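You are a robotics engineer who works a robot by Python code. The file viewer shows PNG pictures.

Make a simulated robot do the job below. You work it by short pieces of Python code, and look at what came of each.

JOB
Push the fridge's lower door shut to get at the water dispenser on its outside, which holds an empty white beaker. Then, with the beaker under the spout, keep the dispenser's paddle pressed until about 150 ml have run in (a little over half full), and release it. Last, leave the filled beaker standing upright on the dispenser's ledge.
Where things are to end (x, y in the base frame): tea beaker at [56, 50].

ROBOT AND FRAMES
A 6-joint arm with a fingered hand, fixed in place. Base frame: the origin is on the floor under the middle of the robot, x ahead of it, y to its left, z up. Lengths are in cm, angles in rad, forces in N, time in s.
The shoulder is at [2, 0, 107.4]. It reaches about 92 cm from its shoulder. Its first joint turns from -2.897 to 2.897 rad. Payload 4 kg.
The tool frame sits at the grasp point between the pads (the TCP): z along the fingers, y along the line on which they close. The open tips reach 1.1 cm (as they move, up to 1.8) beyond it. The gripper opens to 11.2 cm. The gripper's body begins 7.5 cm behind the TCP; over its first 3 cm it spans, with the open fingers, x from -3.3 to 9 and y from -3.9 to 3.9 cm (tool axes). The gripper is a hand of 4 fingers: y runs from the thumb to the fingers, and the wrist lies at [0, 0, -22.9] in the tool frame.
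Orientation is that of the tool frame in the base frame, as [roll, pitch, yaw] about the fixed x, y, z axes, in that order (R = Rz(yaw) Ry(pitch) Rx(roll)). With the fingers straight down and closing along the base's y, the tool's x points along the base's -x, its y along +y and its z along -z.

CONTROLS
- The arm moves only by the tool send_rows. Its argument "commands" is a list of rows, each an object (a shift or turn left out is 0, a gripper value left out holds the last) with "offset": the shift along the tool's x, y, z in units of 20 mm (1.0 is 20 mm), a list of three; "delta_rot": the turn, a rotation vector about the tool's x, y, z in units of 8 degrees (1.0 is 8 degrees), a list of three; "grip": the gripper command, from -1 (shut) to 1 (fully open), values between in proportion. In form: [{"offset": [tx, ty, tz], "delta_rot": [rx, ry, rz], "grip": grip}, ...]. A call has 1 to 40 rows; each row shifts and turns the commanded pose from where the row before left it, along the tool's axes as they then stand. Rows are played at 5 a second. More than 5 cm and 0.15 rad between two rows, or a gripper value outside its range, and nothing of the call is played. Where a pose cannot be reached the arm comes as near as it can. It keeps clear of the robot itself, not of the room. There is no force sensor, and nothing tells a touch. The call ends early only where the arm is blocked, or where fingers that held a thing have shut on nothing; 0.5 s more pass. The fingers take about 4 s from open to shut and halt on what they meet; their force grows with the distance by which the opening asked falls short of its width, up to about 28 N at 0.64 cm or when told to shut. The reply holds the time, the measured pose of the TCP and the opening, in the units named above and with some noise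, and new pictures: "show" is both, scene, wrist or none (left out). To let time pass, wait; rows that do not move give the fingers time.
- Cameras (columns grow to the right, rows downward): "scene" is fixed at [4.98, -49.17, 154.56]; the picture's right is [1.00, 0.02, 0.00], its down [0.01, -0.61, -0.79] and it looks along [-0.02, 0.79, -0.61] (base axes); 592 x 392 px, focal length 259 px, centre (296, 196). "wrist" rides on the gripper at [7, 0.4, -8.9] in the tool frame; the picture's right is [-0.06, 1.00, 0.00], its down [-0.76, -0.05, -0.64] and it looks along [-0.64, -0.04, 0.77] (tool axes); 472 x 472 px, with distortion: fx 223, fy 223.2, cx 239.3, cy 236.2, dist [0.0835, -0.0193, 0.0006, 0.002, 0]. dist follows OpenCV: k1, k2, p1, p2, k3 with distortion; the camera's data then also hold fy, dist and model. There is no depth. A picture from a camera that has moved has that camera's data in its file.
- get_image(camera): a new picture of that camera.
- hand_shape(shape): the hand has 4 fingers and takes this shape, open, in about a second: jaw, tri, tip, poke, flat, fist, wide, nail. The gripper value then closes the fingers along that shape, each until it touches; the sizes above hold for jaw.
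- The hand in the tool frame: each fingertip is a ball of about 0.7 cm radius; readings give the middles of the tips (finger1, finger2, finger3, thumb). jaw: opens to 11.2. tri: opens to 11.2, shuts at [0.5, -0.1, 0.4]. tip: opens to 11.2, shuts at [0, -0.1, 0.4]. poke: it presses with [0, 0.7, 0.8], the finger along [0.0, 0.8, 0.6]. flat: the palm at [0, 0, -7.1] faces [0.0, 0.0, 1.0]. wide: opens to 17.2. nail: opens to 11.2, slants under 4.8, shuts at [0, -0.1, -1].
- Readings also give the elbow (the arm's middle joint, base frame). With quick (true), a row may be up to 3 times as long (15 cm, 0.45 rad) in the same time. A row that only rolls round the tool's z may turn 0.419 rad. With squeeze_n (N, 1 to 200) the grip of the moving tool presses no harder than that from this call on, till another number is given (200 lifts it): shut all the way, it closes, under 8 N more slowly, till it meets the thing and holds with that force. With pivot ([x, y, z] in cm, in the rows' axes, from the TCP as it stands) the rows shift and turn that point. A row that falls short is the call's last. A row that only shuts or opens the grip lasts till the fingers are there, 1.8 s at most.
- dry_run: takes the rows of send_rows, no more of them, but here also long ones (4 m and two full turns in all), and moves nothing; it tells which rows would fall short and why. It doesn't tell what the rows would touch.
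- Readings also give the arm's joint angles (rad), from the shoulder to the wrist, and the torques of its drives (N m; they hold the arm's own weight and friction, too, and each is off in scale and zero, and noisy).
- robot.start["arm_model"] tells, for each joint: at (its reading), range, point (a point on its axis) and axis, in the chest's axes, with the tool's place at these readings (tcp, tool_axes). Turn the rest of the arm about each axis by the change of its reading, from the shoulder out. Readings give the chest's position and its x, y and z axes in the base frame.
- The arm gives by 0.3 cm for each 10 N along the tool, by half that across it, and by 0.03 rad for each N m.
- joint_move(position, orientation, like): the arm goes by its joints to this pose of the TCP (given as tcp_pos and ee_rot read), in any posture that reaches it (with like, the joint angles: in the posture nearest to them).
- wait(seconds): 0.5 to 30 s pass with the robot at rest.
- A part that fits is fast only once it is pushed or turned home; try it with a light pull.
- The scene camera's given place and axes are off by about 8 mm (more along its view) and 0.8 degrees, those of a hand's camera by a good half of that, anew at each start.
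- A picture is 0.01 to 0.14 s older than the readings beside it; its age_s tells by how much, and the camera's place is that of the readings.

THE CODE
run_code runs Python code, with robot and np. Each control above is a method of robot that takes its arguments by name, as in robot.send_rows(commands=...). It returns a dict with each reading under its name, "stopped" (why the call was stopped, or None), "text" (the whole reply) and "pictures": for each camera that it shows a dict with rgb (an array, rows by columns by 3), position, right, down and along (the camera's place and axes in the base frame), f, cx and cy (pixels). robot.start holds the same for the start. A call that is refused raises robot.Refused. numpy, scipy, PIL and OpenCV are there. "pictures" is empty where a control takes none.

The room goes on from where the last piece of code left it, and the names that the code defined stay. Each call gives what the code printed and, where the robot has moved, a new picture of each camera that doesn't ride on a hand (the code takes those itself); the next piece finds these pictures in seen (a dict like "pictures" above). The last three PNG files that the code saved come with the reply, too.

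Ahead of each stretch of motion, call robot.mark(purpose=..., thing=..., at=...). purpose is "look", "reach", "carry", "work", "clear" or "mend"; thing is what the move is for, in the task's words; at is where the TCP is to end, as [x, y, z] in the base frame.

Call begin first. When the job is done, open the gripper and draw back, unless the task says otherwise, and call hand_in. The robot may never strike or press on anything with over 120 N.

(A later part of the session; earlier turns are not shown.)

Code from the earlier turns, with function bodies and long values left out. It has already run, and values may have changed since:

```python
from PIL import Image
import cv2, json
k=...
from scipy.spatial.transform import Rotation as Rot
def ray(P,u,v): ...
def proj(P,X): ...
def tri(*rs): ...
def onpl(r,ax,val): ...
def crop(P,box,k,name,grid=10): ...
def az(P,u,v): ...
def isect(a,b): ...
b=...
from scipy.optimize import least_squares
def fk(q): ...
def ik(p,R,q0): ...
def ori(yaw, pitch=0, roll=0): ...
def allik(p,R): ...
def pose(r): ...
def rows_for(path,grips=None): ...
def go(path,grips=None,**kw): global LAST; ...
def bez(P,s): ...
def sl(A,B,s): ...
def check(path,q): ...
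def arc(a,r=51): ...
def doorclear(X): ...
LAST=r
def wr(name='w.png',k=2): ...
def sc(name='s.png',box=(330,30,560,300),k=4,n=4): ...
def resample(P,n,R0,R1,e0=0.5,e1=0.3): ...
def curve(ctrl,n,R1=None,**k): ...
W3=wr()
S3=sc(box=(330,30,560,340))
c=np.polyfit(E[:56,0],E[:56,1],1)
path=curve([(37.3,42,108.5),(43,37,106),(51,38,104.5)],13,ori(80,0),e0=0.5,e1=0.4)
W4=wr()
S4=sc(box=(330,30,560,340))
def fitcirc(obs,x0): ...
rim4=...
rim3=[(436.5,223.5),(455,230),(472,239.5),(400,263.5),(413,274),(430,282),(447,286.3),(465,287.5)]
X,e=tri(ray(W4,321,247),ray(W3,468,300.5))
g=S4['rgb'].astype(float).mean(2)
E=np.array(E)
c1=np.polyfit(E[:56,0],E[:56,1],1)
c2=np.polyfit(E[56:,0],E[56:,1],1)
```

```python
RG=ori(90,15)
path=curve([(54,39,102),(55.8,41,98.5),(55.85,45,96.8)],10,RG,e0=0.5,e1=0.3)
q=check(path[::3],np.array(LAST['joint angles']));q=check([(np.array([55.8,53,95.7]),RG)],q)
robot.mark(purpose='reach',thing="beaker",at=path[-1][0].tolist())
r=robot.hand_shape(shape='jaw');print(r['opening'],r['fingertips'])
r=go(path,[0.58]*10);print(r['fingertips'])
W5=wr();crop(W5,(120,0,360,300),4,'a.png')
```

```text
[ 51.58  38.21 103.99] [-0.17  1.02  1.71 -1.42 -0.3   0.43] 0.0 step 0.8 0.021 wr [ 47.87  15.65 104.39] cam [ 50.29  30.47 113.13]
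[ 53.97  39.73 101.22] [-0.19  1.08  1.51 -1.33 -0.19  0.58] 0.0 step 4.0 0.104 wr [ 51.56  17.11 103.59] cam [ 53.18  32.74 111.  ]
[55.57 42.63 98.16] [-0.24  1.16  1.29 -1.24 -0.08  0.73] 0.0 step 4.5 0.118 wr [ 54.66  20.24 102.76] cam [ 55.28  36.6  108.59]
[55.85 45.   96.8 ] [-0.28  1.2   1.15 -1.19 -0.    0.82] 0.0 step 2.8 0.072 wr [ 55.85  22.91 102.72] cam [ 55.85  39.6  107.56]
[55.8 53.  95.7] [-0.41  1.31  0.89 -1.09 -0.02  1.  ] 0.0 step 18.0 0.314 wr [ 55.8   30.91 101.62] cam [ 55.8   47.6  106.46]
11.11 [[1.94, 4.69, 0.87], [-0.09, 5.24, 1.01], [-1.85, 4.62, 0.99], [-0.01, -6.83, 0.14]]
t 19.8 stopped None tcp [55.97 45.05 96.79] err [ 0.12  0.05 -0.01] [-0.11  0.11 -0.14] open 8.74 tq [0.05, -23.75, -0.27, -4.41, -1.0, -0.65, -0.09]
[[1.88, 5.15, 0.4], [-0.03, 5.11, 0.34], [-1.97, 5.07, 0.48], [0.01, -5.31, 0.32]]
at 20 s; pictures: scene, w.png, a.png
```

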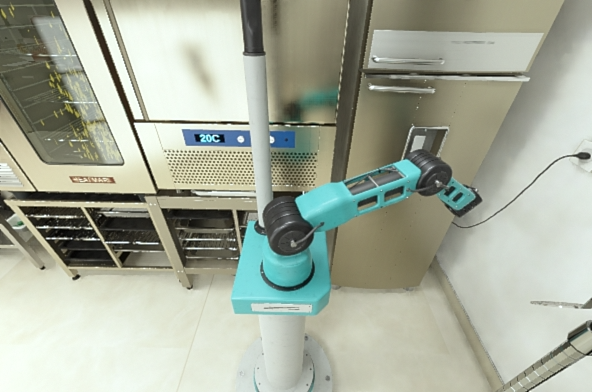

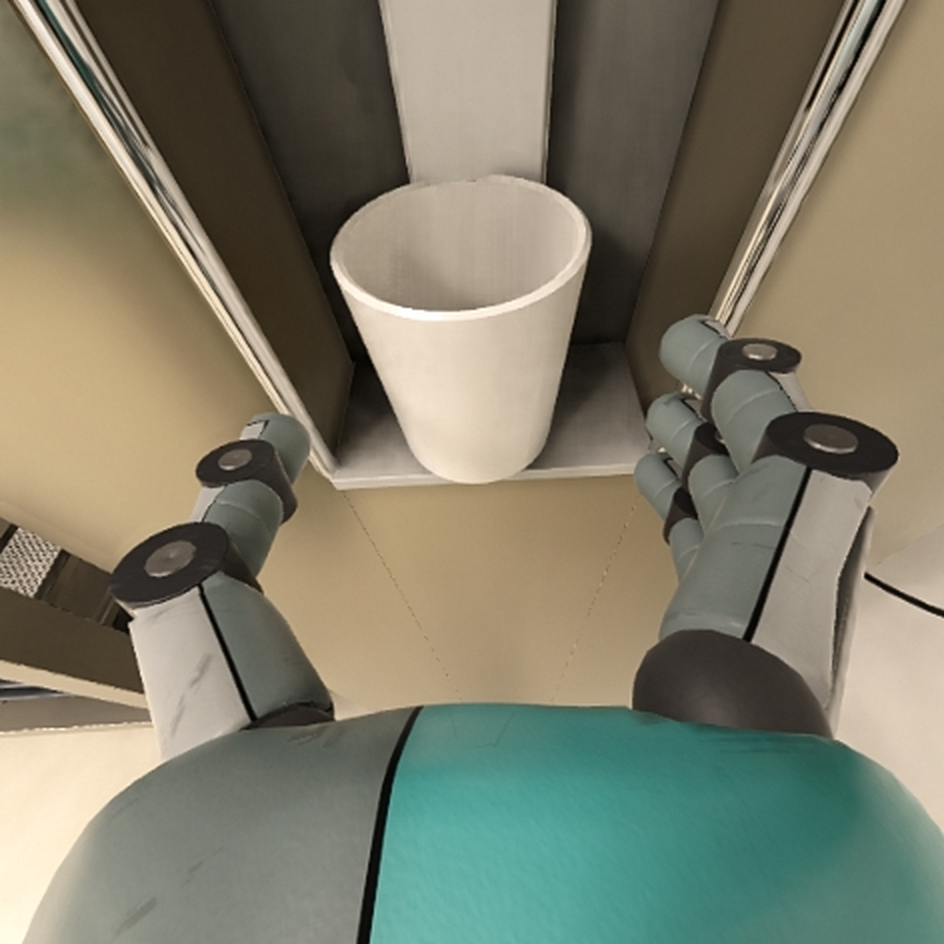

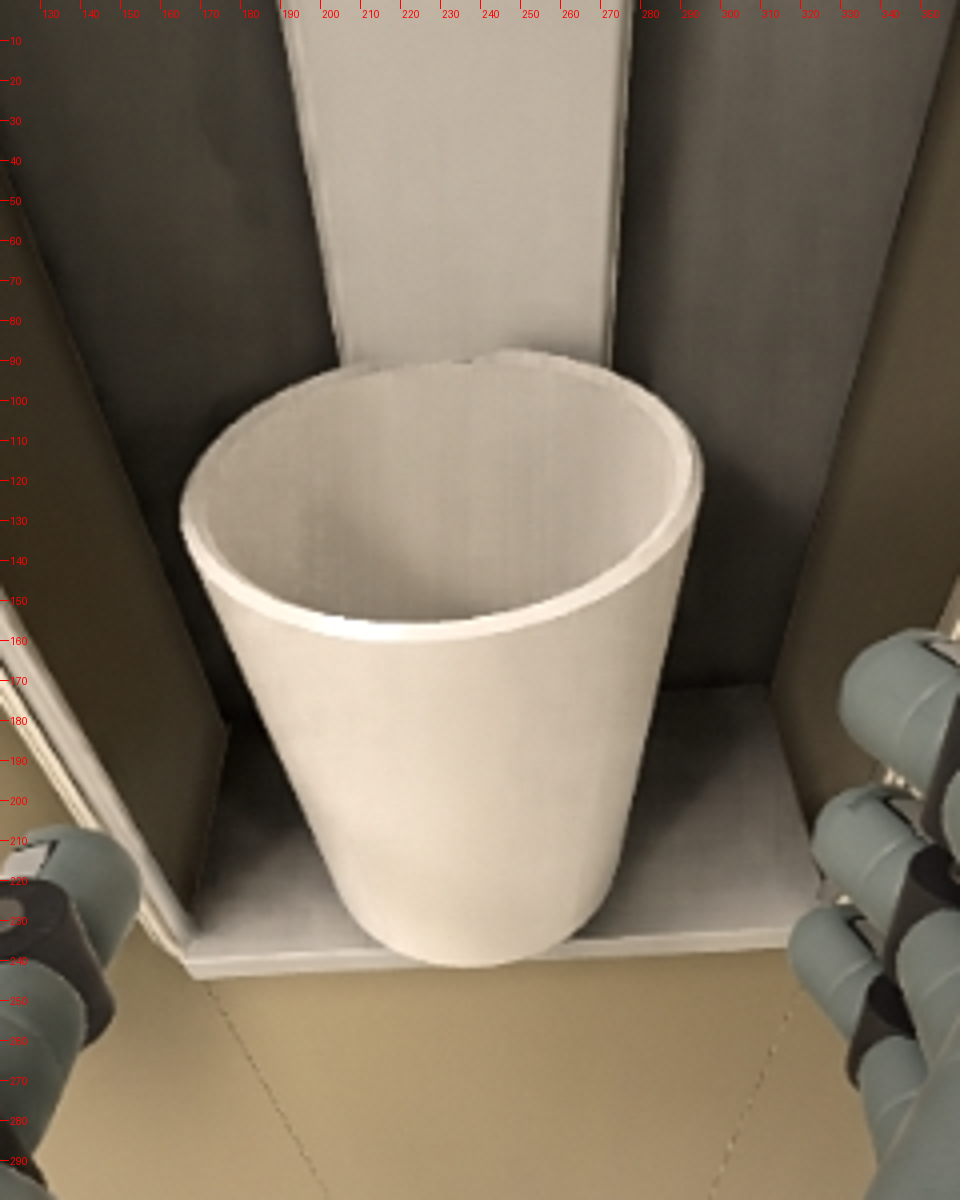

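```python
p5,R5=pose(LAST)
print(proj(W5,p5+np.array(LAST['fingertips'])@R5.T))
rim5=[(165,129),(170,115),(185,100),(206,91.5),(250,87),(272,91.5),(288,102),(296,118),(290,136),(270,151),(245,158.7),(220,160.2),(195,156.7),(175,146)]
rin5=[(169.5,128),(174,115),(190,101),(210,93),(235,90.3),(260,92),(280,99.5),(291,112),(291,124),(283,137),(265,148.5),(245,154),(220,155.5),(195,152),(177,142)]
base5=[(207,229),(216,237),(236,241.8),(255,238.7),(269,229)]
base4=[(240,248),(247,255),(262,259.5),(275,257),(284,249)];base3=[(369,299),(378,308),(392,315.5),(408,318),(416,316.5)]
def corr(P,c):
    Q=dict(P);B=np.stack([P['right'],P['down'],P['along']],1)
    Q['position']=P['position']+B@c[3:6];B=B@Rot.from_rotvec(c[:3]).as_matrix()
    Q['right'],Q['down'],Q['along']=B.T;return Q
tips5=p5+np.array(LAST['fingertips'])@R5.T
def res(x):
    c=x[:6];A3,A4,A5=[corr(P,c) for P in(W3,W4,W5)]
    bx,by,zt,rt,zb,rb,ri,xl,xr,yf,yb,zl,ang=x[6:]
    out=list(c[:3]/0.008*0.07)+list(c[3:]/0.4*0.07)
    for P,pts,z,r in[(A3,rim3,zt,rt),(A4,rim4,zt,rt),(A5,rim5,zt,rt),(A5,rin5,zt,ri),(A3,base3,zb,rb),(A4,base4,zb,rb),(A5,base5,zb,rb)]:
        out+=[np.linalg.norm(onpl(ray(P,*p),2,z)[:2]-[bx,by])-r for p in pts]
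    def N(a,b): return np.array([a-ang*(b-53),b+ang*(a-56),zl])
    for P,p,X in[(A4,(321,247),N(xr,yf)),(A3,(468,300.5),N(xr,yf)),(A4,(300.5,215),N(xr,yb)),(A5,(312,171),N(xr,yb)),(A5,(177,180.5),N(xl,yb)),(A5,(166,240.5),N(xl,yf))]:
        o,d=ray(P,*p);out+=list(np.cross(X-o,d))
    for p,X in zip([(346.5,175),(336,211),(328,238.5),(141,219)],tips5):
        o,d=ray(A5,*p);out+=list(np.cross(X-o,d))
    return np.array(out)
s=least_squares(res,np.r_[np.zeros(6),55.8,51.8,99,3.8,90.5,3.1,3.5,49.4,63.2,49.4,57.1,90.3,0])
CC=s.x[:6];print(CC[:3]*57.3,CC[3:]);print(dict(zip('bx,by,zt,rt,zb,rb,ri,xl,xr,yf,yb,zl,ang'.split(','),s.x[6:].round(3))),s.fun.std())
A4,A5=corr(W4,CC),corr(W5,CC)
def plane(P,a,b):
    o,d=ray(P,*a);_,e=ray(P,*b);n=np.cross(d,e);return n,n@o
def line_at(p1,p2,z): return np.linalg.solve(np.array([p1[0],p2[0],[0,0,1]]),[p1[1],p2[1],z])
for z in(99,103,109):
    print(line_at(plane(A4,(235,77),(241,177)),plane(A5,(189.5,0),(205,91)),z),line_at(plane(A4,(281.7,72),(276.7,174)),plane(A5,(278.3,0),(273.2,91)),z))
print('spout',onpl(ray(A4,267,14),0,(s.x[13]+s.x[14])/2))
for nm,p,xx in[('f dip',(401,178),2.7),('f pip',(449,226),2.8),('th ip',(97.5,235),.9),('th mcp',(55,292),1)]:
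    o,d=ray(A5,*p);o=R5.T@(o-p5);d=R5.T@d;print(nm,onpl((o,d),0,xx))
```

```text
[[350.65 185.37]
 [340.18 220.62]
 [330.76 246.97]
 [138.04 230.67]]
[0.   0.68 0.43] [-0.13  0.51 -0.23]
{'bx': np.float64(55.782), 'by': np.float64(50.954), 'zt': np.float64(98.894), 'rt': np.float64(3.807), 'zb': np.float64(90.596), 'rb': np.float64(3.191), 'ri': np.float64(3.503), 'xl': np.float64(49.4), 'xr': np.float64(63.352), 'yf': np.float64(48.629), 'yb': np.float64(56.259), 'zl': np.float64(90.139), 'ang': np.float64(-0.014)} 0.052980366700677975
[54.08 54.81 99.  ] [58.69 54.6  99.  ]
[ 54.08  54.72 103.  ] [ 58.61  54.42 103.  ]
[ 54.07  54.59 109.  ] [ 58.48  54.16 109.  ]
spout [ 56.38  52.14 112.53]
f dip [ 2.7   5.96 -1.82]
f pip [ 2.8   5.5  -4.74]
th ip [ 0.9  -6.07 -1.78]
th mcp [ 1.   -5.93 -4.78]
at 20 s; pictures: none, as the robot has not moved
```

```python
path=curve([(56.05,47.5,96.4),(56.05,50,95.9),(55.85,51.35,95.7)],8,RG,e0=0.7,e1=0.3)
robot.mark(purpose='reach',thing="beaker",at=path[-1][0].tolist())
r=go(path+[path[-1]]*2,[0.52]*8+[-1,-1],squeeze_n=16);print(r['fingertips'])
W6=wr();A6=corr(W6,CC)
def overlay(P,circs,name,k=2):
    im=cv2.resize(P['rgb'].astype('uint8'),None,fx=k,fy=k,interpolation=cv2.INTER_CUBIC)
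    for C in circs:
        for u,v in proj(P,C): cv2.circle(im,(int(u*k),int(v*k)),1,(255,0,0),-1)
    Image.fromarray(im).save(name)
def circ(x,y,z,r,n=48):
    a=np.linspace(0,2*np.pi,n,endpoint=False);return np.stack([x+r*np.cos(a),y+r*np.sin(a),z+0*a],1)
overlay(A6,[circ(55.78,50.95,98.89,3.81),circ(55.78,50.95,90.7,2.85)],'a.png')
```

```text
t 23.8 stopped None tcp [55.84 51.49 95.78] err [-0.01  0.14  0.08] [-0.17  0.07  0.09] open 5.89 tq [0.37, -24.41, -0.27, -5.34, -0.81, -0.8, -0.05]
[[1.89, 3.29, 0.42], [0.02, 3.42, 0.38], [-1.9, 3.5, 0.37], [0.03, -4.18, 0.16]]
at 24 s; pictures: scene, w.png, a.png
```

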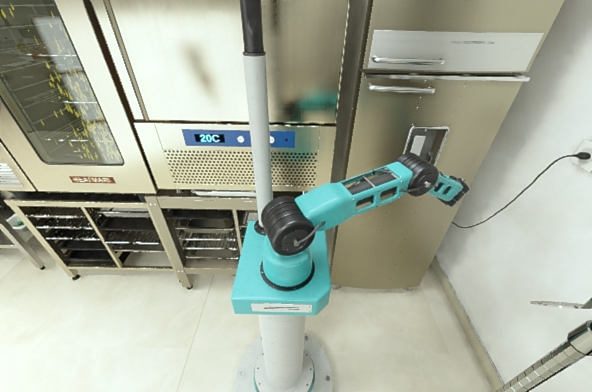

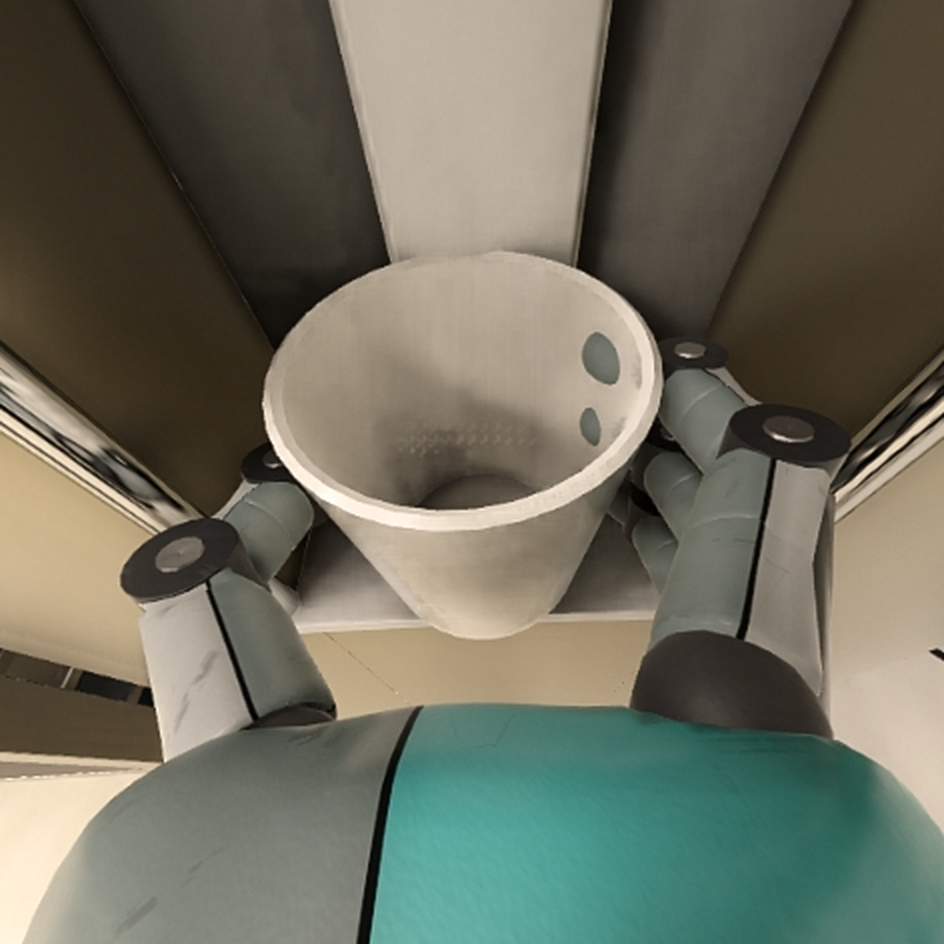

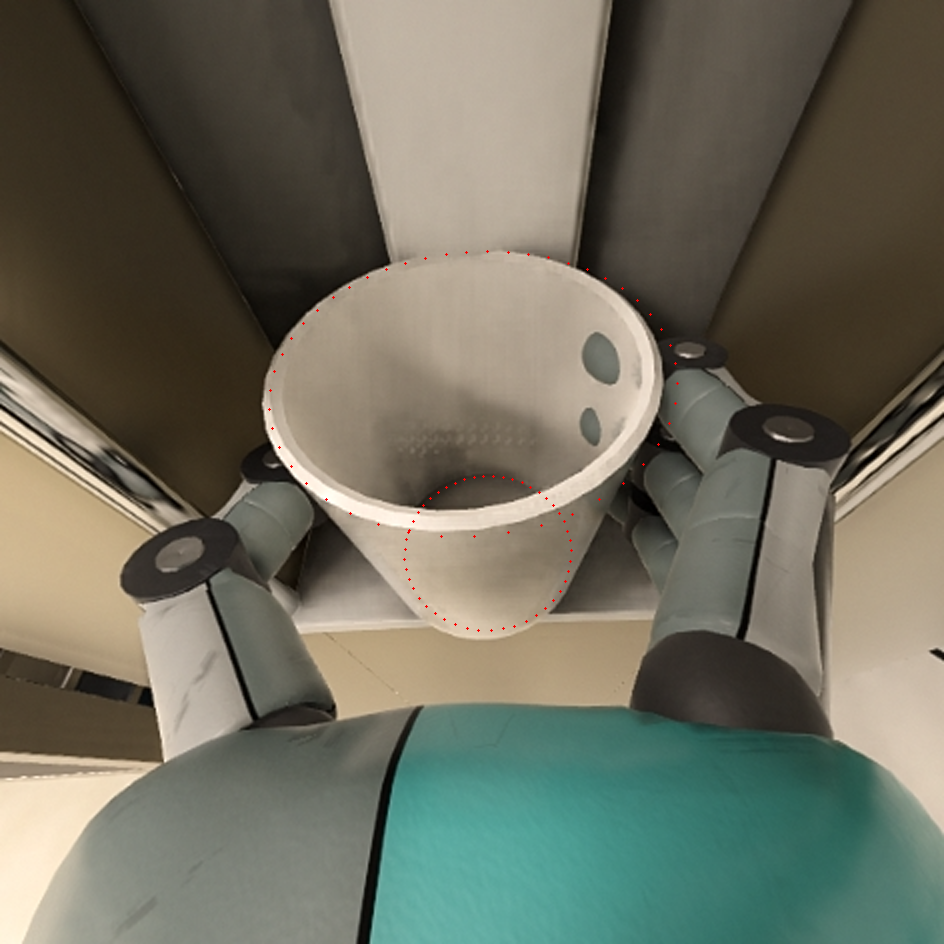

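```python
print(LAST['text'])
W6b=wr(None);crop(W6b,(120,110,350,330),5,'a.png')
print(np.abs(W6b['rgb'].astype(float)-W6['rgb']).mean())
```

```text
time: 23.8
tcp_pos: [55.84, 51.49, 95.78]
ee_rot: [-3.137, -1.306, 1.568]
opening: 5.89
shape: jaw
fingertips: [[1.89, 3.29, 0.42], [0.02, 3.42, 0.38], [-1.9, 3.5, 0.37], [0.03, -4.18, 0.16]]
joint angles: [-0.386, 1.283, 0.0, 0.958, -1.107, -0.023, 0.958]
joint torques: [0.37, -24.41, -0.27, -5.34, -0.81, -0.8, -0.05]
elbow: [37.73, 14.68, 114.56]
joints allow a turn about the tool's z of: [1.92, -3.84]
chest position: [-0.01, -0.03, 107.33]
chest axes: [[1.0, 0.0, 0.0], [0.0, 1.0, 0.0], [0.0, 0.0, 1.0]]
2.6673923321842383
at 24 s; pictures: a.png
```

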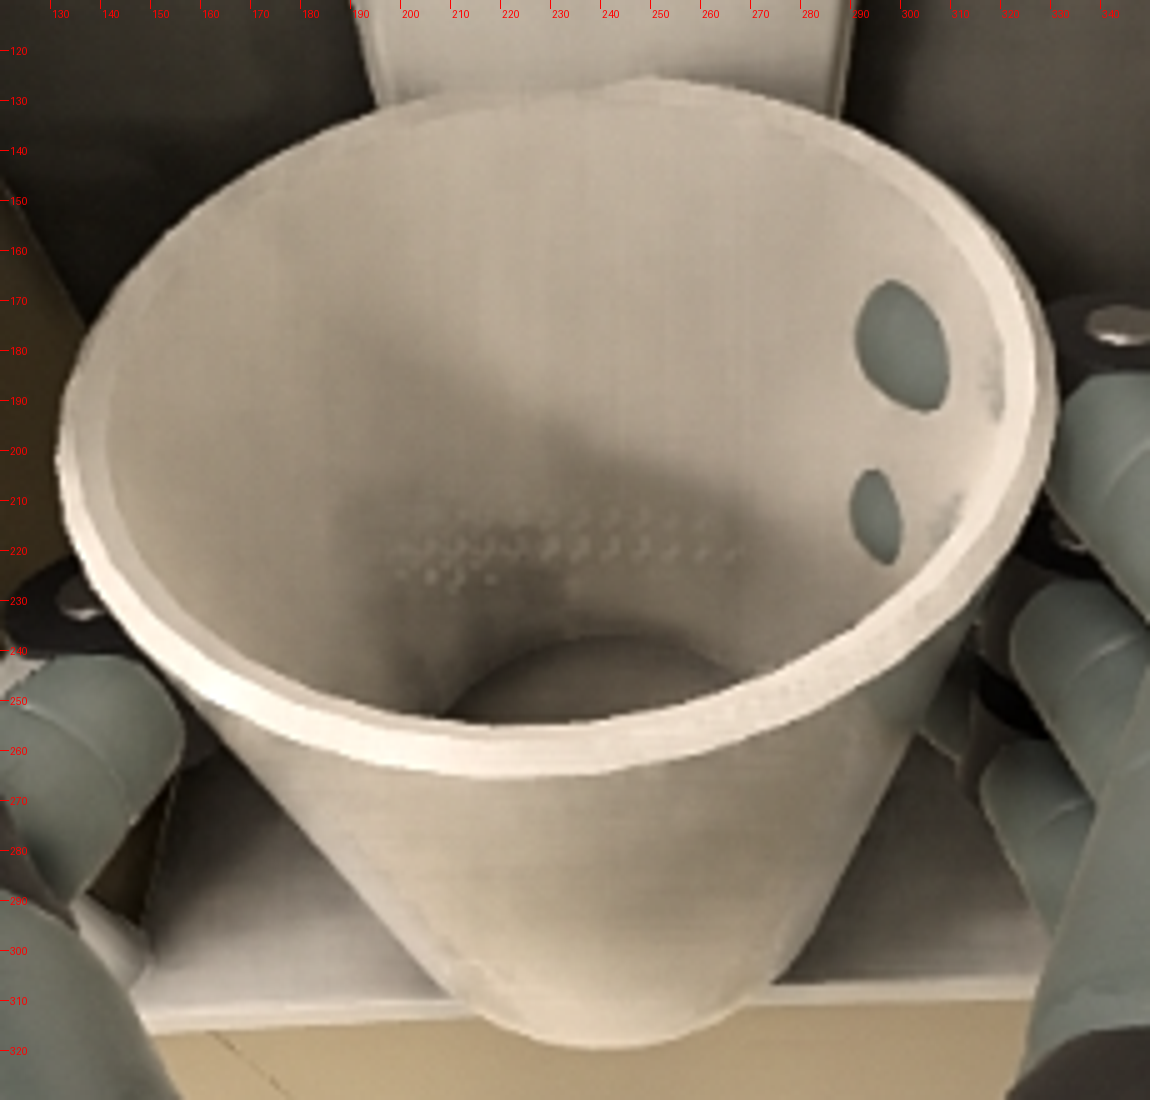

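```python
robot.mark(purpose='carry',thing="beaker under the spout",at=[56.4,51.4,96.2])
r=go([(np.array([55.95,51.35,96.0]),RG),(np.array([56.2,51.35,96.15]),RG),(np.array([56.4,51.4,96.2]),RG)],show='wrist');print(r['fingertips'])
W7=r['pictures']['wrist'];A7=corr(W7,CC)
rim6=[(131,200),(137,176),(160,151),(195,131.5),(250,125.5),(288,134),(315,153),(331.5,187),(322,222),(290,249.5),(255,262),(222,265.3),(185,260),(155,245),(138,227)]
rs=[ray(A6,*p) for p in rim6]
f=least_squares(lambda x:[np.linalg.norm(onpl(r_,2,x[2])[:2]-x[:2])-3.81 for r_ in rs],[55.8,51,98.9]);print(f.x,f.fun.std())
BC=f.x.copy() # rim centre as seen in A6
HT=8.15
def rad(h): return 2.85+(3.5-2.85)*h/HT
def vol(h): return np.pi*h*(2.85**2+2.85*rad(h)+rad(h)**2)/3
Q=dict(A6);Q['rgb']=W7['rgb']
overlay(Q,[circ(*BC,3.81)]+[circ(BC[0],BC[1],BC[2]-HT+h,rad(h))[:25] for h in(0,2,5.1)]+[np.array([[56.38-.55,52.1,z] for z in np.arange(92,104,.3)])],'a.png')
hs=np.arange(-0.6,7.4,0.05);angs=np.radians(np.r_[50:74:2,104:150:2])
G=np.array([[[BC[0]+rad(h)*np.cos(a),BC[1]+rad(h)*np.sin(a),BC[2]-HT+h] for a in angs] for h in hs])
UV=(proj(A6,G.reshape(-1,3)).reshape(len(hs),len(angs),2)-0.5).astype('float32')
o=A6['position'];T=o+(G-o)*((BC[2]-o[2])/(G[...,2:]-o[2]));VIS=np.linalg.norm(T[...,:2]-BC[:2],axis=2)<3.4
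def unwrap(rgb): return np.log(cv2.remap(cv2.GaussianBlur(rgb.astype('float32'),(0,0),0.8),UV[...,0],UV[...,1],cv2.INTER_LINEAR)+5)
def level(rgb,ref):
    D=unwrap(rgb)-unwrap(ref);k=5
    C=np.cumsum(np.r_[np.zeros((1,)+D.shape[1:]),D],0)
    Ed=((C[k:-k]-C[:-2*k])-(C[2*k:]-C[k:-k]))/k
    Ed[~VIS[:len(Ed)]]=np.nan
    ok=VIS[:len(Ed)].sum(1)>=6;sc_=np.zeros(len(Ed))
    m=np.nanmedian(Ed[ok],1);sc_[ok]=np.sqrt(m.mean(1)**2+4*(m[:,2]-m[:,0])**2)
    i=sc_.argmax();return hs[i+k]-0.025,sc_[i]
def stream(rgb):
    a=np.log(rgb[20:100,205:275].astype(float)+5).mean(0)
    x=np.arange(len(a));a=a-np.stack([np.polyval(np.polyfit(x,a[:,c],1),x) for c in range(3)],1)
    return np.abs(a).max()
print(level(W7['rgb'],W6['rgb']),level(W6b['rgb'],W6['rgb']),stream(W6['rgb']),stream(W7['rgb']),vol(HT),vol(5.1))
```

```text
t 24.8 stopped None tcp [56.42 51.4  96.18] err [ 0.02  0.   -0.02] [-0.17  0.04 -0.02] open 5.85 tq [0.02, -25.09, -0.2, -5.83, -1.18, -0.96, -0.04]
[[1.89, 3.29, 0.42], [0.02, 3.42, 0.38], [-1.9, 3.5, 0.37], [0.03, -4.18, 0.16]]
[55.58 51.08 98.86] 0.02717395834977125
(np.float64(-0.024999999999999446), np.float64(0.057077896003241514)) (np.float64(-0.3749999999999998), np.float64(0.008595545264353256)) 0.020848580219454682 0.015568720926575352 259.00559563225085 149.59665520638524
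at 25 s; pictures: scene, a.png
```

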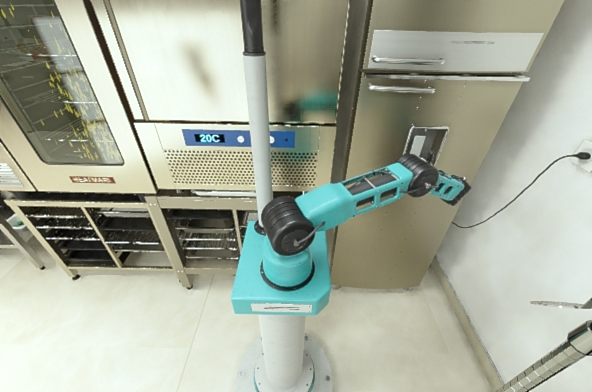

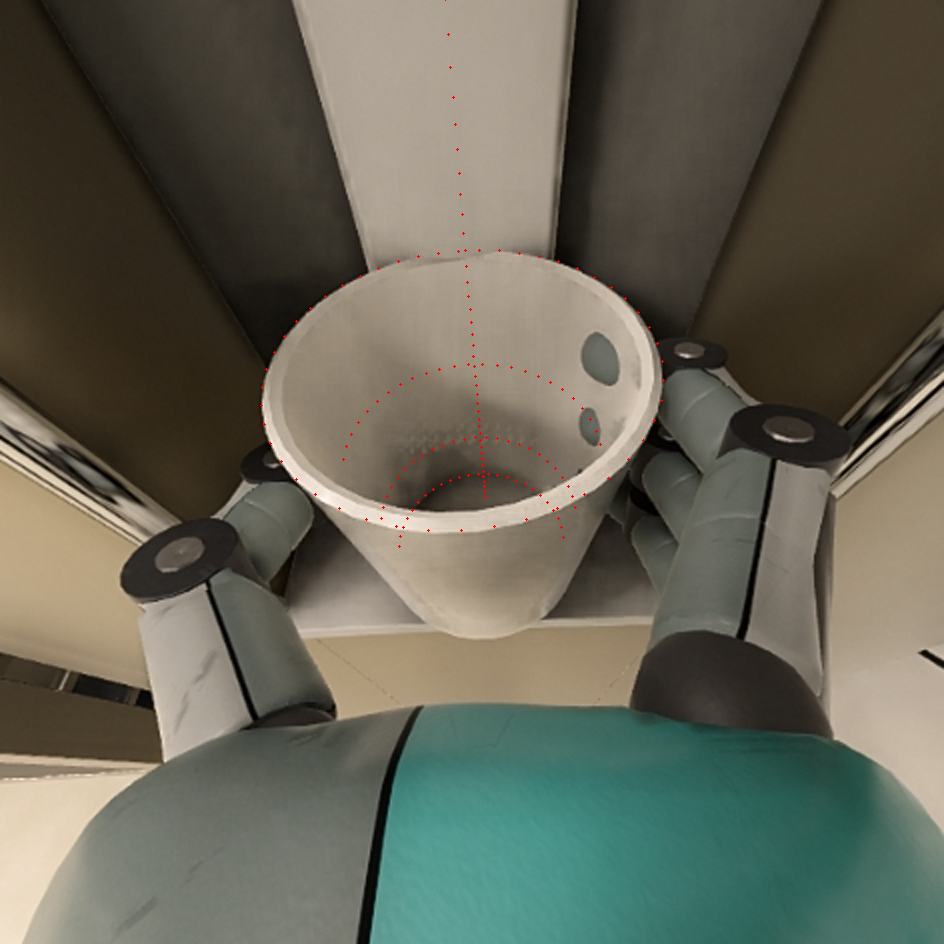

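```python
UREF=unwrap(W7['rgb'])
def level(rgb,hmin=0.45):
    D=unwrap(rgb)-UREF;k=5
    C=np.cumsum(np.r_[np.zeros((1,)+D.shape[1:]),D],0)
    Ed=((C[k:-k]-C[:-2*k])-(C[2*k:]-C[k:-k]))/k
    Ed[~VIS[:len(Ed)]]=np.nan
    ok=(VIS[:len(Ed)].sum(1)>=6)&(hs[k:k+len(Ed)]>hmin);sc_=np.zeros(len(Ed))
    m=np.nanmedian(Ed[ok],1);sc_[ok]=np.sqrt(m.mean(1)**2+4*(m[:,2]-m[:,0])**2)
    i=sc_.argmax();return hs[i+k]-0.025,sc_[i]
def at(y): return (np.array([56.45,y,96.2]),RG)
LOG=[]
def step(path):
    r=go(path,show='wrist');P=r['pictures']['wrist'];h,c=level(P['rgb']);st=stream(P['rgb'])
    e=dict(t=r['time']-P['age_s'],now=r['time'],h=h,c=c,st=st,V=vol(h),P=P,r=r);LOG.append(e)
    print('    h %.2f conf %.3f stream %.3f V %.0f'%(h,c,st,vol(h)));return e
robot.mark(purpose='work',thing="dispenser's paddle",at=[56.45,52.5,96.2])
flow=False;TARGET=145
for y in (51.8,52.1,52.4,52.7,53.0,53.0):
    e=step([at(y)])
    if e['st']>0.045 or e['c']>0.08: flow=True;break
    if abs(e['r']['joint torques'][0])>6 or e['r']['stopped']: break
if flow:
    t_on=e['now']-0.4;n=0;i0=len(LOG)-1
    if y<52.9 and abs(e['r']['joint torques'][0])<4: y+=0.12
    while True:
        e=step([at(y)]);el=e['now']-t_on
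        good=[g for g in LOG[i0:] if g['c']>0.035][-4:]
        okfit=False
        if len(good)>=2 and good[-1] is e:
            tt=np.array([g['t'] for g in good]);vv=np.array([g['V'] for g in good])
            k,b=np.polyfit(tt,vv,1);okfit=k>4 and np.abs(k*tt+b-vv).max()<6 and abs(-b/k-t_on)<1.5
        if okfit:
            left=(TARGET-b)/k-e['now']-0.5
            print('    rate %.1f left %.2f'%(k,left))
            if left<1.0: n=max(0,int(round(left/0.2)));break
        elif el>2.3 or (e['c']>0.035 and e['V']>100): print('unclear');break
        if el>20: break
    e=step([at(y)]*n+[at(51.5),at(51.15)])
print(flow,y)
ims=[g['P']['rgb'][0:330,110:350] for g in LOG][-15:]
while len(ims)%5: ims.append(ims[0]*0)
M=np.vstack([np.hstack(ims[i:i+5]) for i in range(0,len(ims),5)])
Image.fromarray(M).resize((int(M.shape[1]*1.5),int(M.shape[0]*1.5))).save('a.png')
W8=wr()
```

```text
t 25.4 stopped None tcp [56.5  51.77 96.25] err [ 0.05 -0.03  0.05] [-0.17  0.07  0.09] open 5.85 tq [-0.8, -25.39, -0.2, -6.25, -1.2, -1.22, -0.04]
    h 0.68 conf 0.053 stream 0.020 V 18
t 26.1 stopped None tcp [56.55 52.07 96.15] err [ 0.1  -0.03 -0.05] [-0.11  0.05 -0.25] open 5.89 tq [-1.22, -26.23, -0.3, -5.85, -1.16, -1.23, -0.04]
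    h 0.43 conf 0.068 stream 0.050 V 11
t 26.7 stopped None tcp [56.46 52.26 96.15] err [ 0.01  0.04 -0.05] [ 0.    0.04 -0.07] open 5.89 tq [-1.01, -25.18, -0.29, -6.16, -1.09, -1.04, 0.0]
    h 0.88 conf 0.272 stream 0.039 V 23
    rate 19.8 left 5.62
t 27.1 stopped None tcp [56.46 52.25 96.15] err [ 0.01  0.03 -0.05] [ 0.    0.07 -0.02] open 5.89 tq [-1.23, -25.49, -0.21, -5.91, -1.14, -1.1, -0.03]
    h 1.08 conf 0.176 stream 0.043 V 28
    rate 17.5 left 6.10
t 27.5 stopped None tcp [56.46 52.25 96.15] err [ 0.01  0.03 -0.05] [-0.06  0.08 -0.08] open 5.89 tq [-1.17, -25.42, -0.3, -6.01, -1.14, -1.07, -0.04]
    h 1.18 conf 0.216 stream 0.070 V 31
    rate 14.5 left 7.19
t 27.9 stopped None tcp [56.46 52.25 96.15] err [ 0.01  0.03 -0.05] [-0.17  0.08  0.09] open 5.89 tq [-1.22, -25.44, -0.26, -5.98, -1.16, -1.09, -0.04]
    h 1.53 conf 0.170 stream 0.058 V 41
    rate 14.0 left 7.04
t 28.5 stopped None tcp [56.46 52.25 96.15] err [ 0.01  0.03 -0.05] [-0.06  0.05 -0.13] open 5.89 tq [-1.23, -25.47, -0.16, -6.09, -1.16, -1.1, -0.03]
    h 1.83 conf 0.163 stream 0.041 V 49
    rate 15.6 left 5.61
t 28.9 stopped None tcp [56.46 52.25 96.14] err [ 0.01  0.03 -0.06] [-0.06  0.05 -0.13] open 5.89 tq [-1.2, -25.51, -0.3, -6.1, -1.17, -1.1, -0.03]
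    h 2.13 conf 0.166 stream 0.065 V 58
    rate 18.2 left 4.29
t 29.3 stopped None tcp [56.46 52.25 96.14] err [ 0.01  0.03 -0.06] [0.   0.1  0.09] open 5.89 tq [-1.22, -25.66, -0.29, -6.11, -1.16, -1.12, -0.03]
    h 0.43 conf 0.158 stream 0.126 V 11
unclear
t 30.1 stopped None tcp [56.52 51.28 96.07] err [ 0.07  0.13 -0.13] [-0.11  0.07 -0.02] open 5.89 tq [-0.05, -26.16, -0.21, -5.94, -1.3, -1.12, -0.04]
    h 0.43 conf 0.149 stream 0.161 V 11
True 52.22
at 30 s; pictures: scene, a.png, w.png
```

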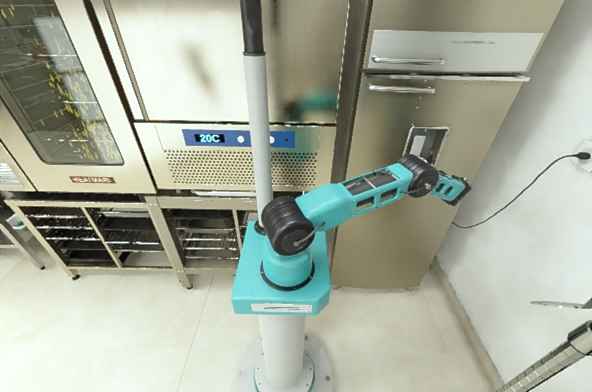

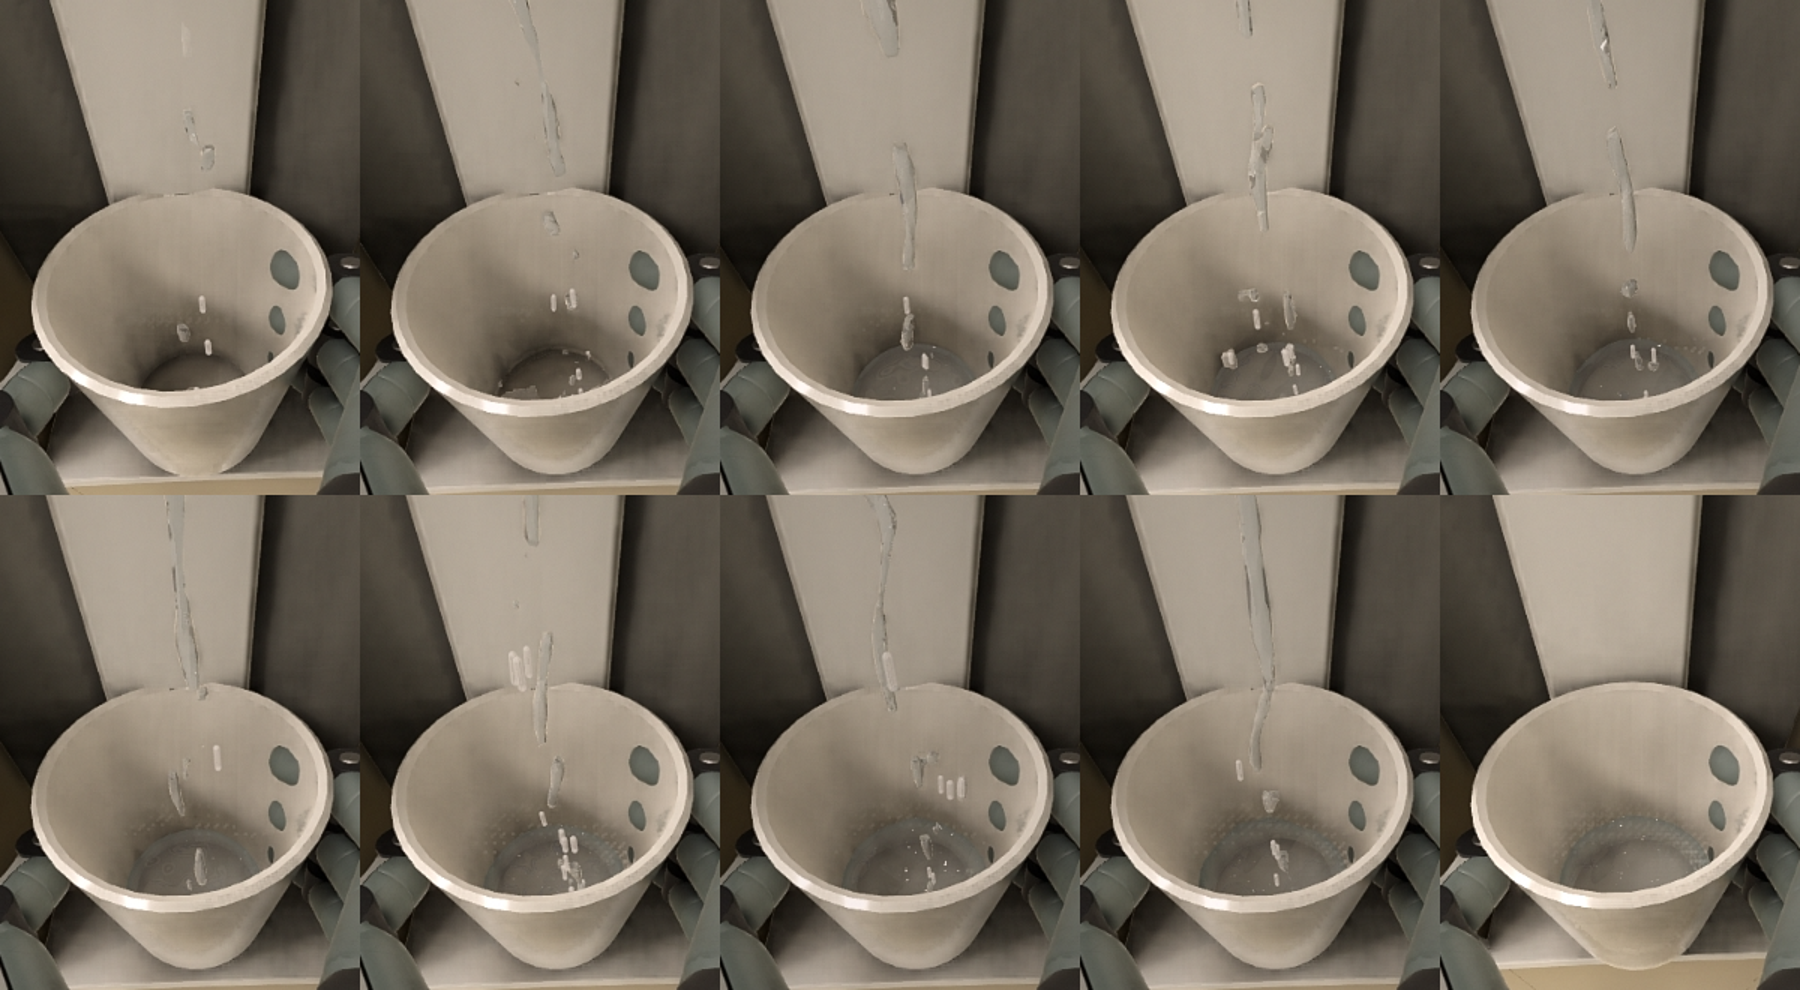

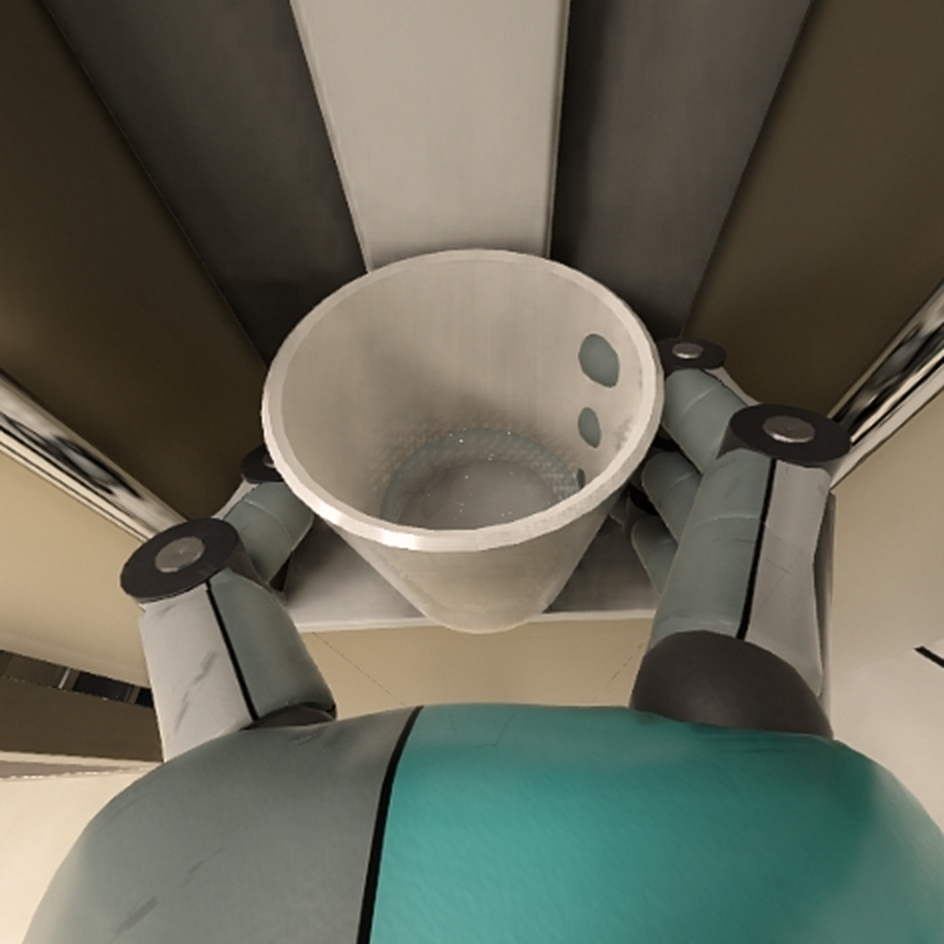

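```python
def wavg(n=4):
    Ps=[wr(None) for i in range(n)];P=dict(Ps[-1]);P['rgb']=np.mean([p['rgb'] for p in Ps],0)
    return P
W8=wavg();crop(W8,(120,110,350,330),5,'a.png')
Z=np.clip((W8['rgb']-70)*2.5,0,255);crop(Z,(170,190,310,275),10,'b.png')
```

```text
at 30 s; pictures: a.png, b.png
```

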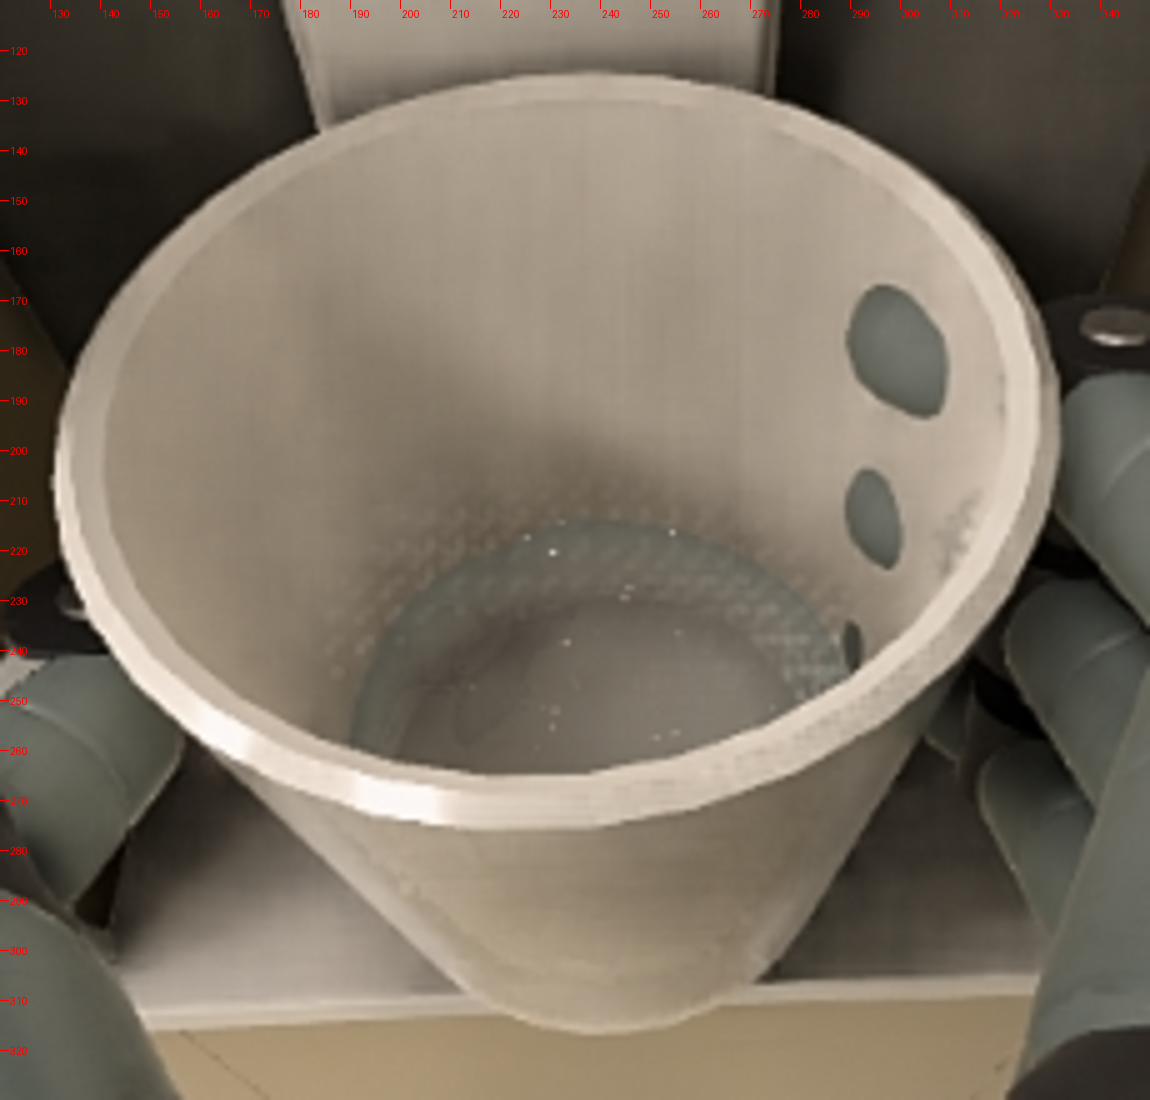

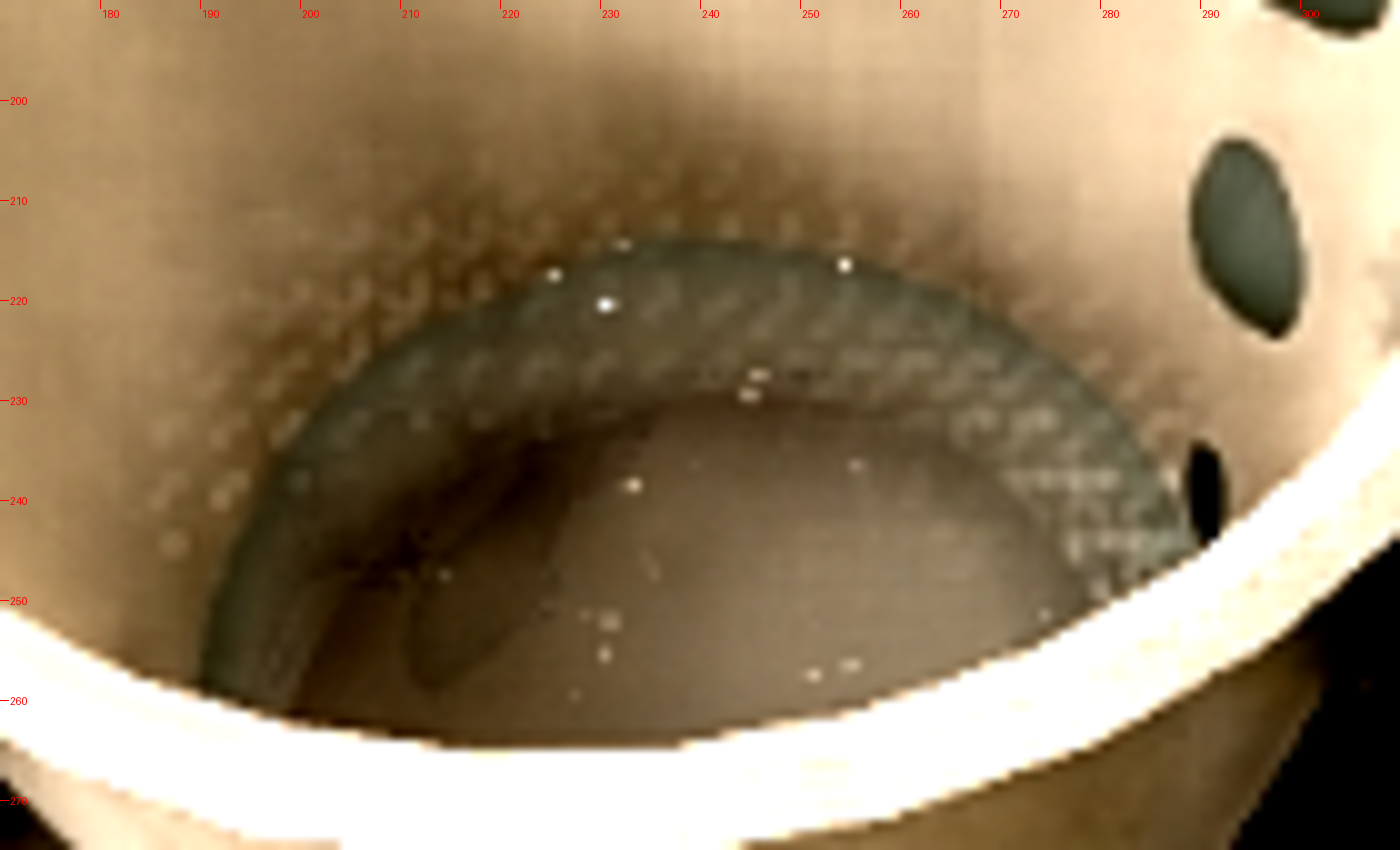

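```python
A8=corr(W8,CC)
rim8=[(130.5,205),(135,180),(155,155),(184,136.5),(212,127),(238,124.3),(275,129.5),(305,145),(325,170),(332,195),(322,228),(300,252),(275,266.5),(250,273.5),(224,275.7),(195,272.7),(165,262),(145,243)]
base8=[(214,309.5),(225,314.7),(240,316.6),(256,314),(268,308)]
bot8=[(199.5,260),(203,248),(225,233),(243,230),(260,233),(271,240),(280,250)]
wat8=[(190,258),(193,244),(200,232),(212,223),(225,217),(238,213.7),(250,215),(262,218.5),(273,224.5),(283,234),(288,243)]
base6=[(211,310),(223,317.5),(241,319.8),(259,316.5),(272,308.5)]
bot6=[(209,252),(216,244.5),(228,239),(243,236.7),(257,239),(268,244)]
def bframe(x): return np.array(x[:3]),Rot.from_rotvec([x[3],x[4],0]).as_matrix()
def cres(P,pts,x,z,r):
    c,B=bframe(x);out=[]
    for p in pts:
        o,d=ray(P,*p);out.append(np.linalg.norm(onpl((B.T@(o-c),B.T@d),2,z)[:2])-r)
    return out
def f(x):
    a,b=x[:5],x[5:10];rb,zi,ri=x[10:]
    return cres(A6,rim6,a,0,3.81)+cres(A6,base6,a,-8.3,rb)+cres(A6,bot6,a,zi,ri)+cres(A8,rim8,b,0,3.81)+cres(A8,base8,b,-8.3,rb)+cres(A8,bot8,b,zi,ri)+[(rb-3.19)]
s=least_squares(f,np.r_[BC,0,0,56.2,50.8,99.2,0.05,0,3.19,-8.15,2.85])
print(s.x[:3],s.x[3:5]*57.3,s.x[5:8],s.x[8:10]*57.3,s.x[10:],s.fun.std());B8=s.x[5:10]
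def wlev(P,pts,x,free=False):
    c,B=bframe(x);rs=[ray(P,*p) for p in pts]
    def f(y):
        C=c+B[:,2]*(y[0]-HT);r=y[1] if free else rad(y[0])
        return [np.linalg.norm(onpl(r_,2,C[2])[:2]-C[:2])-r for r_ in rs]
    s=least_squares(f,[3,3] if free else [3],loss='soft_l1',f_scale=.05);return s.x,s.fun.std()
print(wlev(A8,wat8,B8),wlev(A8,wat8,B8,True),vol(wlev(A8,wat8,B8)[0][0]))
def wrow(rgb):
    a=np.log(rgb[140:250].astype(float)+5);ch=a[...,0]-a[...,1]
    pr=np.median(ch[:,222:258],1);k=3
    C=np.r_[0,np.cumsum(pr)];e=((C[k:-k]-C[:-2*k])-(C[2*k:]-C[k:-k]))/k
    i=e.argmax();return 140+i+k,round(e[i],3)
def nearrow(rgb):
    pr=rgb[245:295,220:232].astype(float).mean((1,2));d=np.diff(pr);i=d.argmax();return round(245+1+(d[i-1:i+2]*np.arange(i-1,i+2)).sum()/d[i-1:i+2].sum(),1)
for g in LOG: print(round(g['t'],2),wrow(g['P']['rgb']),nearrow(g['P']['rgb']))
print(wrow(W8['rgb']),nearrow(W8['rgb']),nearrow(W6['rgb']),nearrow(W7['rgb']))
c,B=bframe(B8)
for h in (1,1.5,2,2.5,3,4,4.5,5.1,5.5):
    C=c+B[:,2]*(h-HT);print(h,round(vol(h)),proj(A8,C+[0,rad(h),0]))
```

```text
[55.58 51.09 98.85] [-0.25 -0.28] [56.36 50.69 99.1 ] [ 4.12 -0.19] [ 3.25 -8.65  3.3 ] 0.0542835836128926
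(array([2.31]), np.float64(0.05517749162841956)) (array([2.22, 3.09]), np.float64(0.052829797694919196)) 62.80066508247211
25.36 (np.int64(240), np.float64(0.007)) 260.7
26.06 (np.int64(246), np.float64(0.006)) 266.5
26.66 (np.int64(230), np.float64(0.032)) 267.0
27.06 (np.int64(229), np.float64(0.035)) 267.0
27.46 (np.int64(226), np.float64(0.041)) 267.0
27.86 (np.int64(223), np.float64(0.045)) 267.1
28.46 (np.int64(221), np.float64(0.043)) 267.1
28.86 (np.int64(217), np.float64(0.047)) 267.2
29.26 (np.int64(216), np.float64(0.041)) 267.2
30.06 (np.int64(214), np.float64(0.043)) 265.0
(np.int64(214), np.float64(0.047)) 265.0 254.9 255.9
1 26 [[238.22 225.92]]
1.5 40 [[237.78 221.69]]
2 54 [[237.31 217.23]]
2.5 68 [[236.83 212.54]]
3 83 [[236.31 207.59]]
4 114 [[235.19 196.82]]
4.5 130 [[234.58 190.93]]
5.1 150 [[233.8  183.38]]
5.5 163 [[233.24 178.01]]
at 30 s; pictures: none, as the robot has not moved
```

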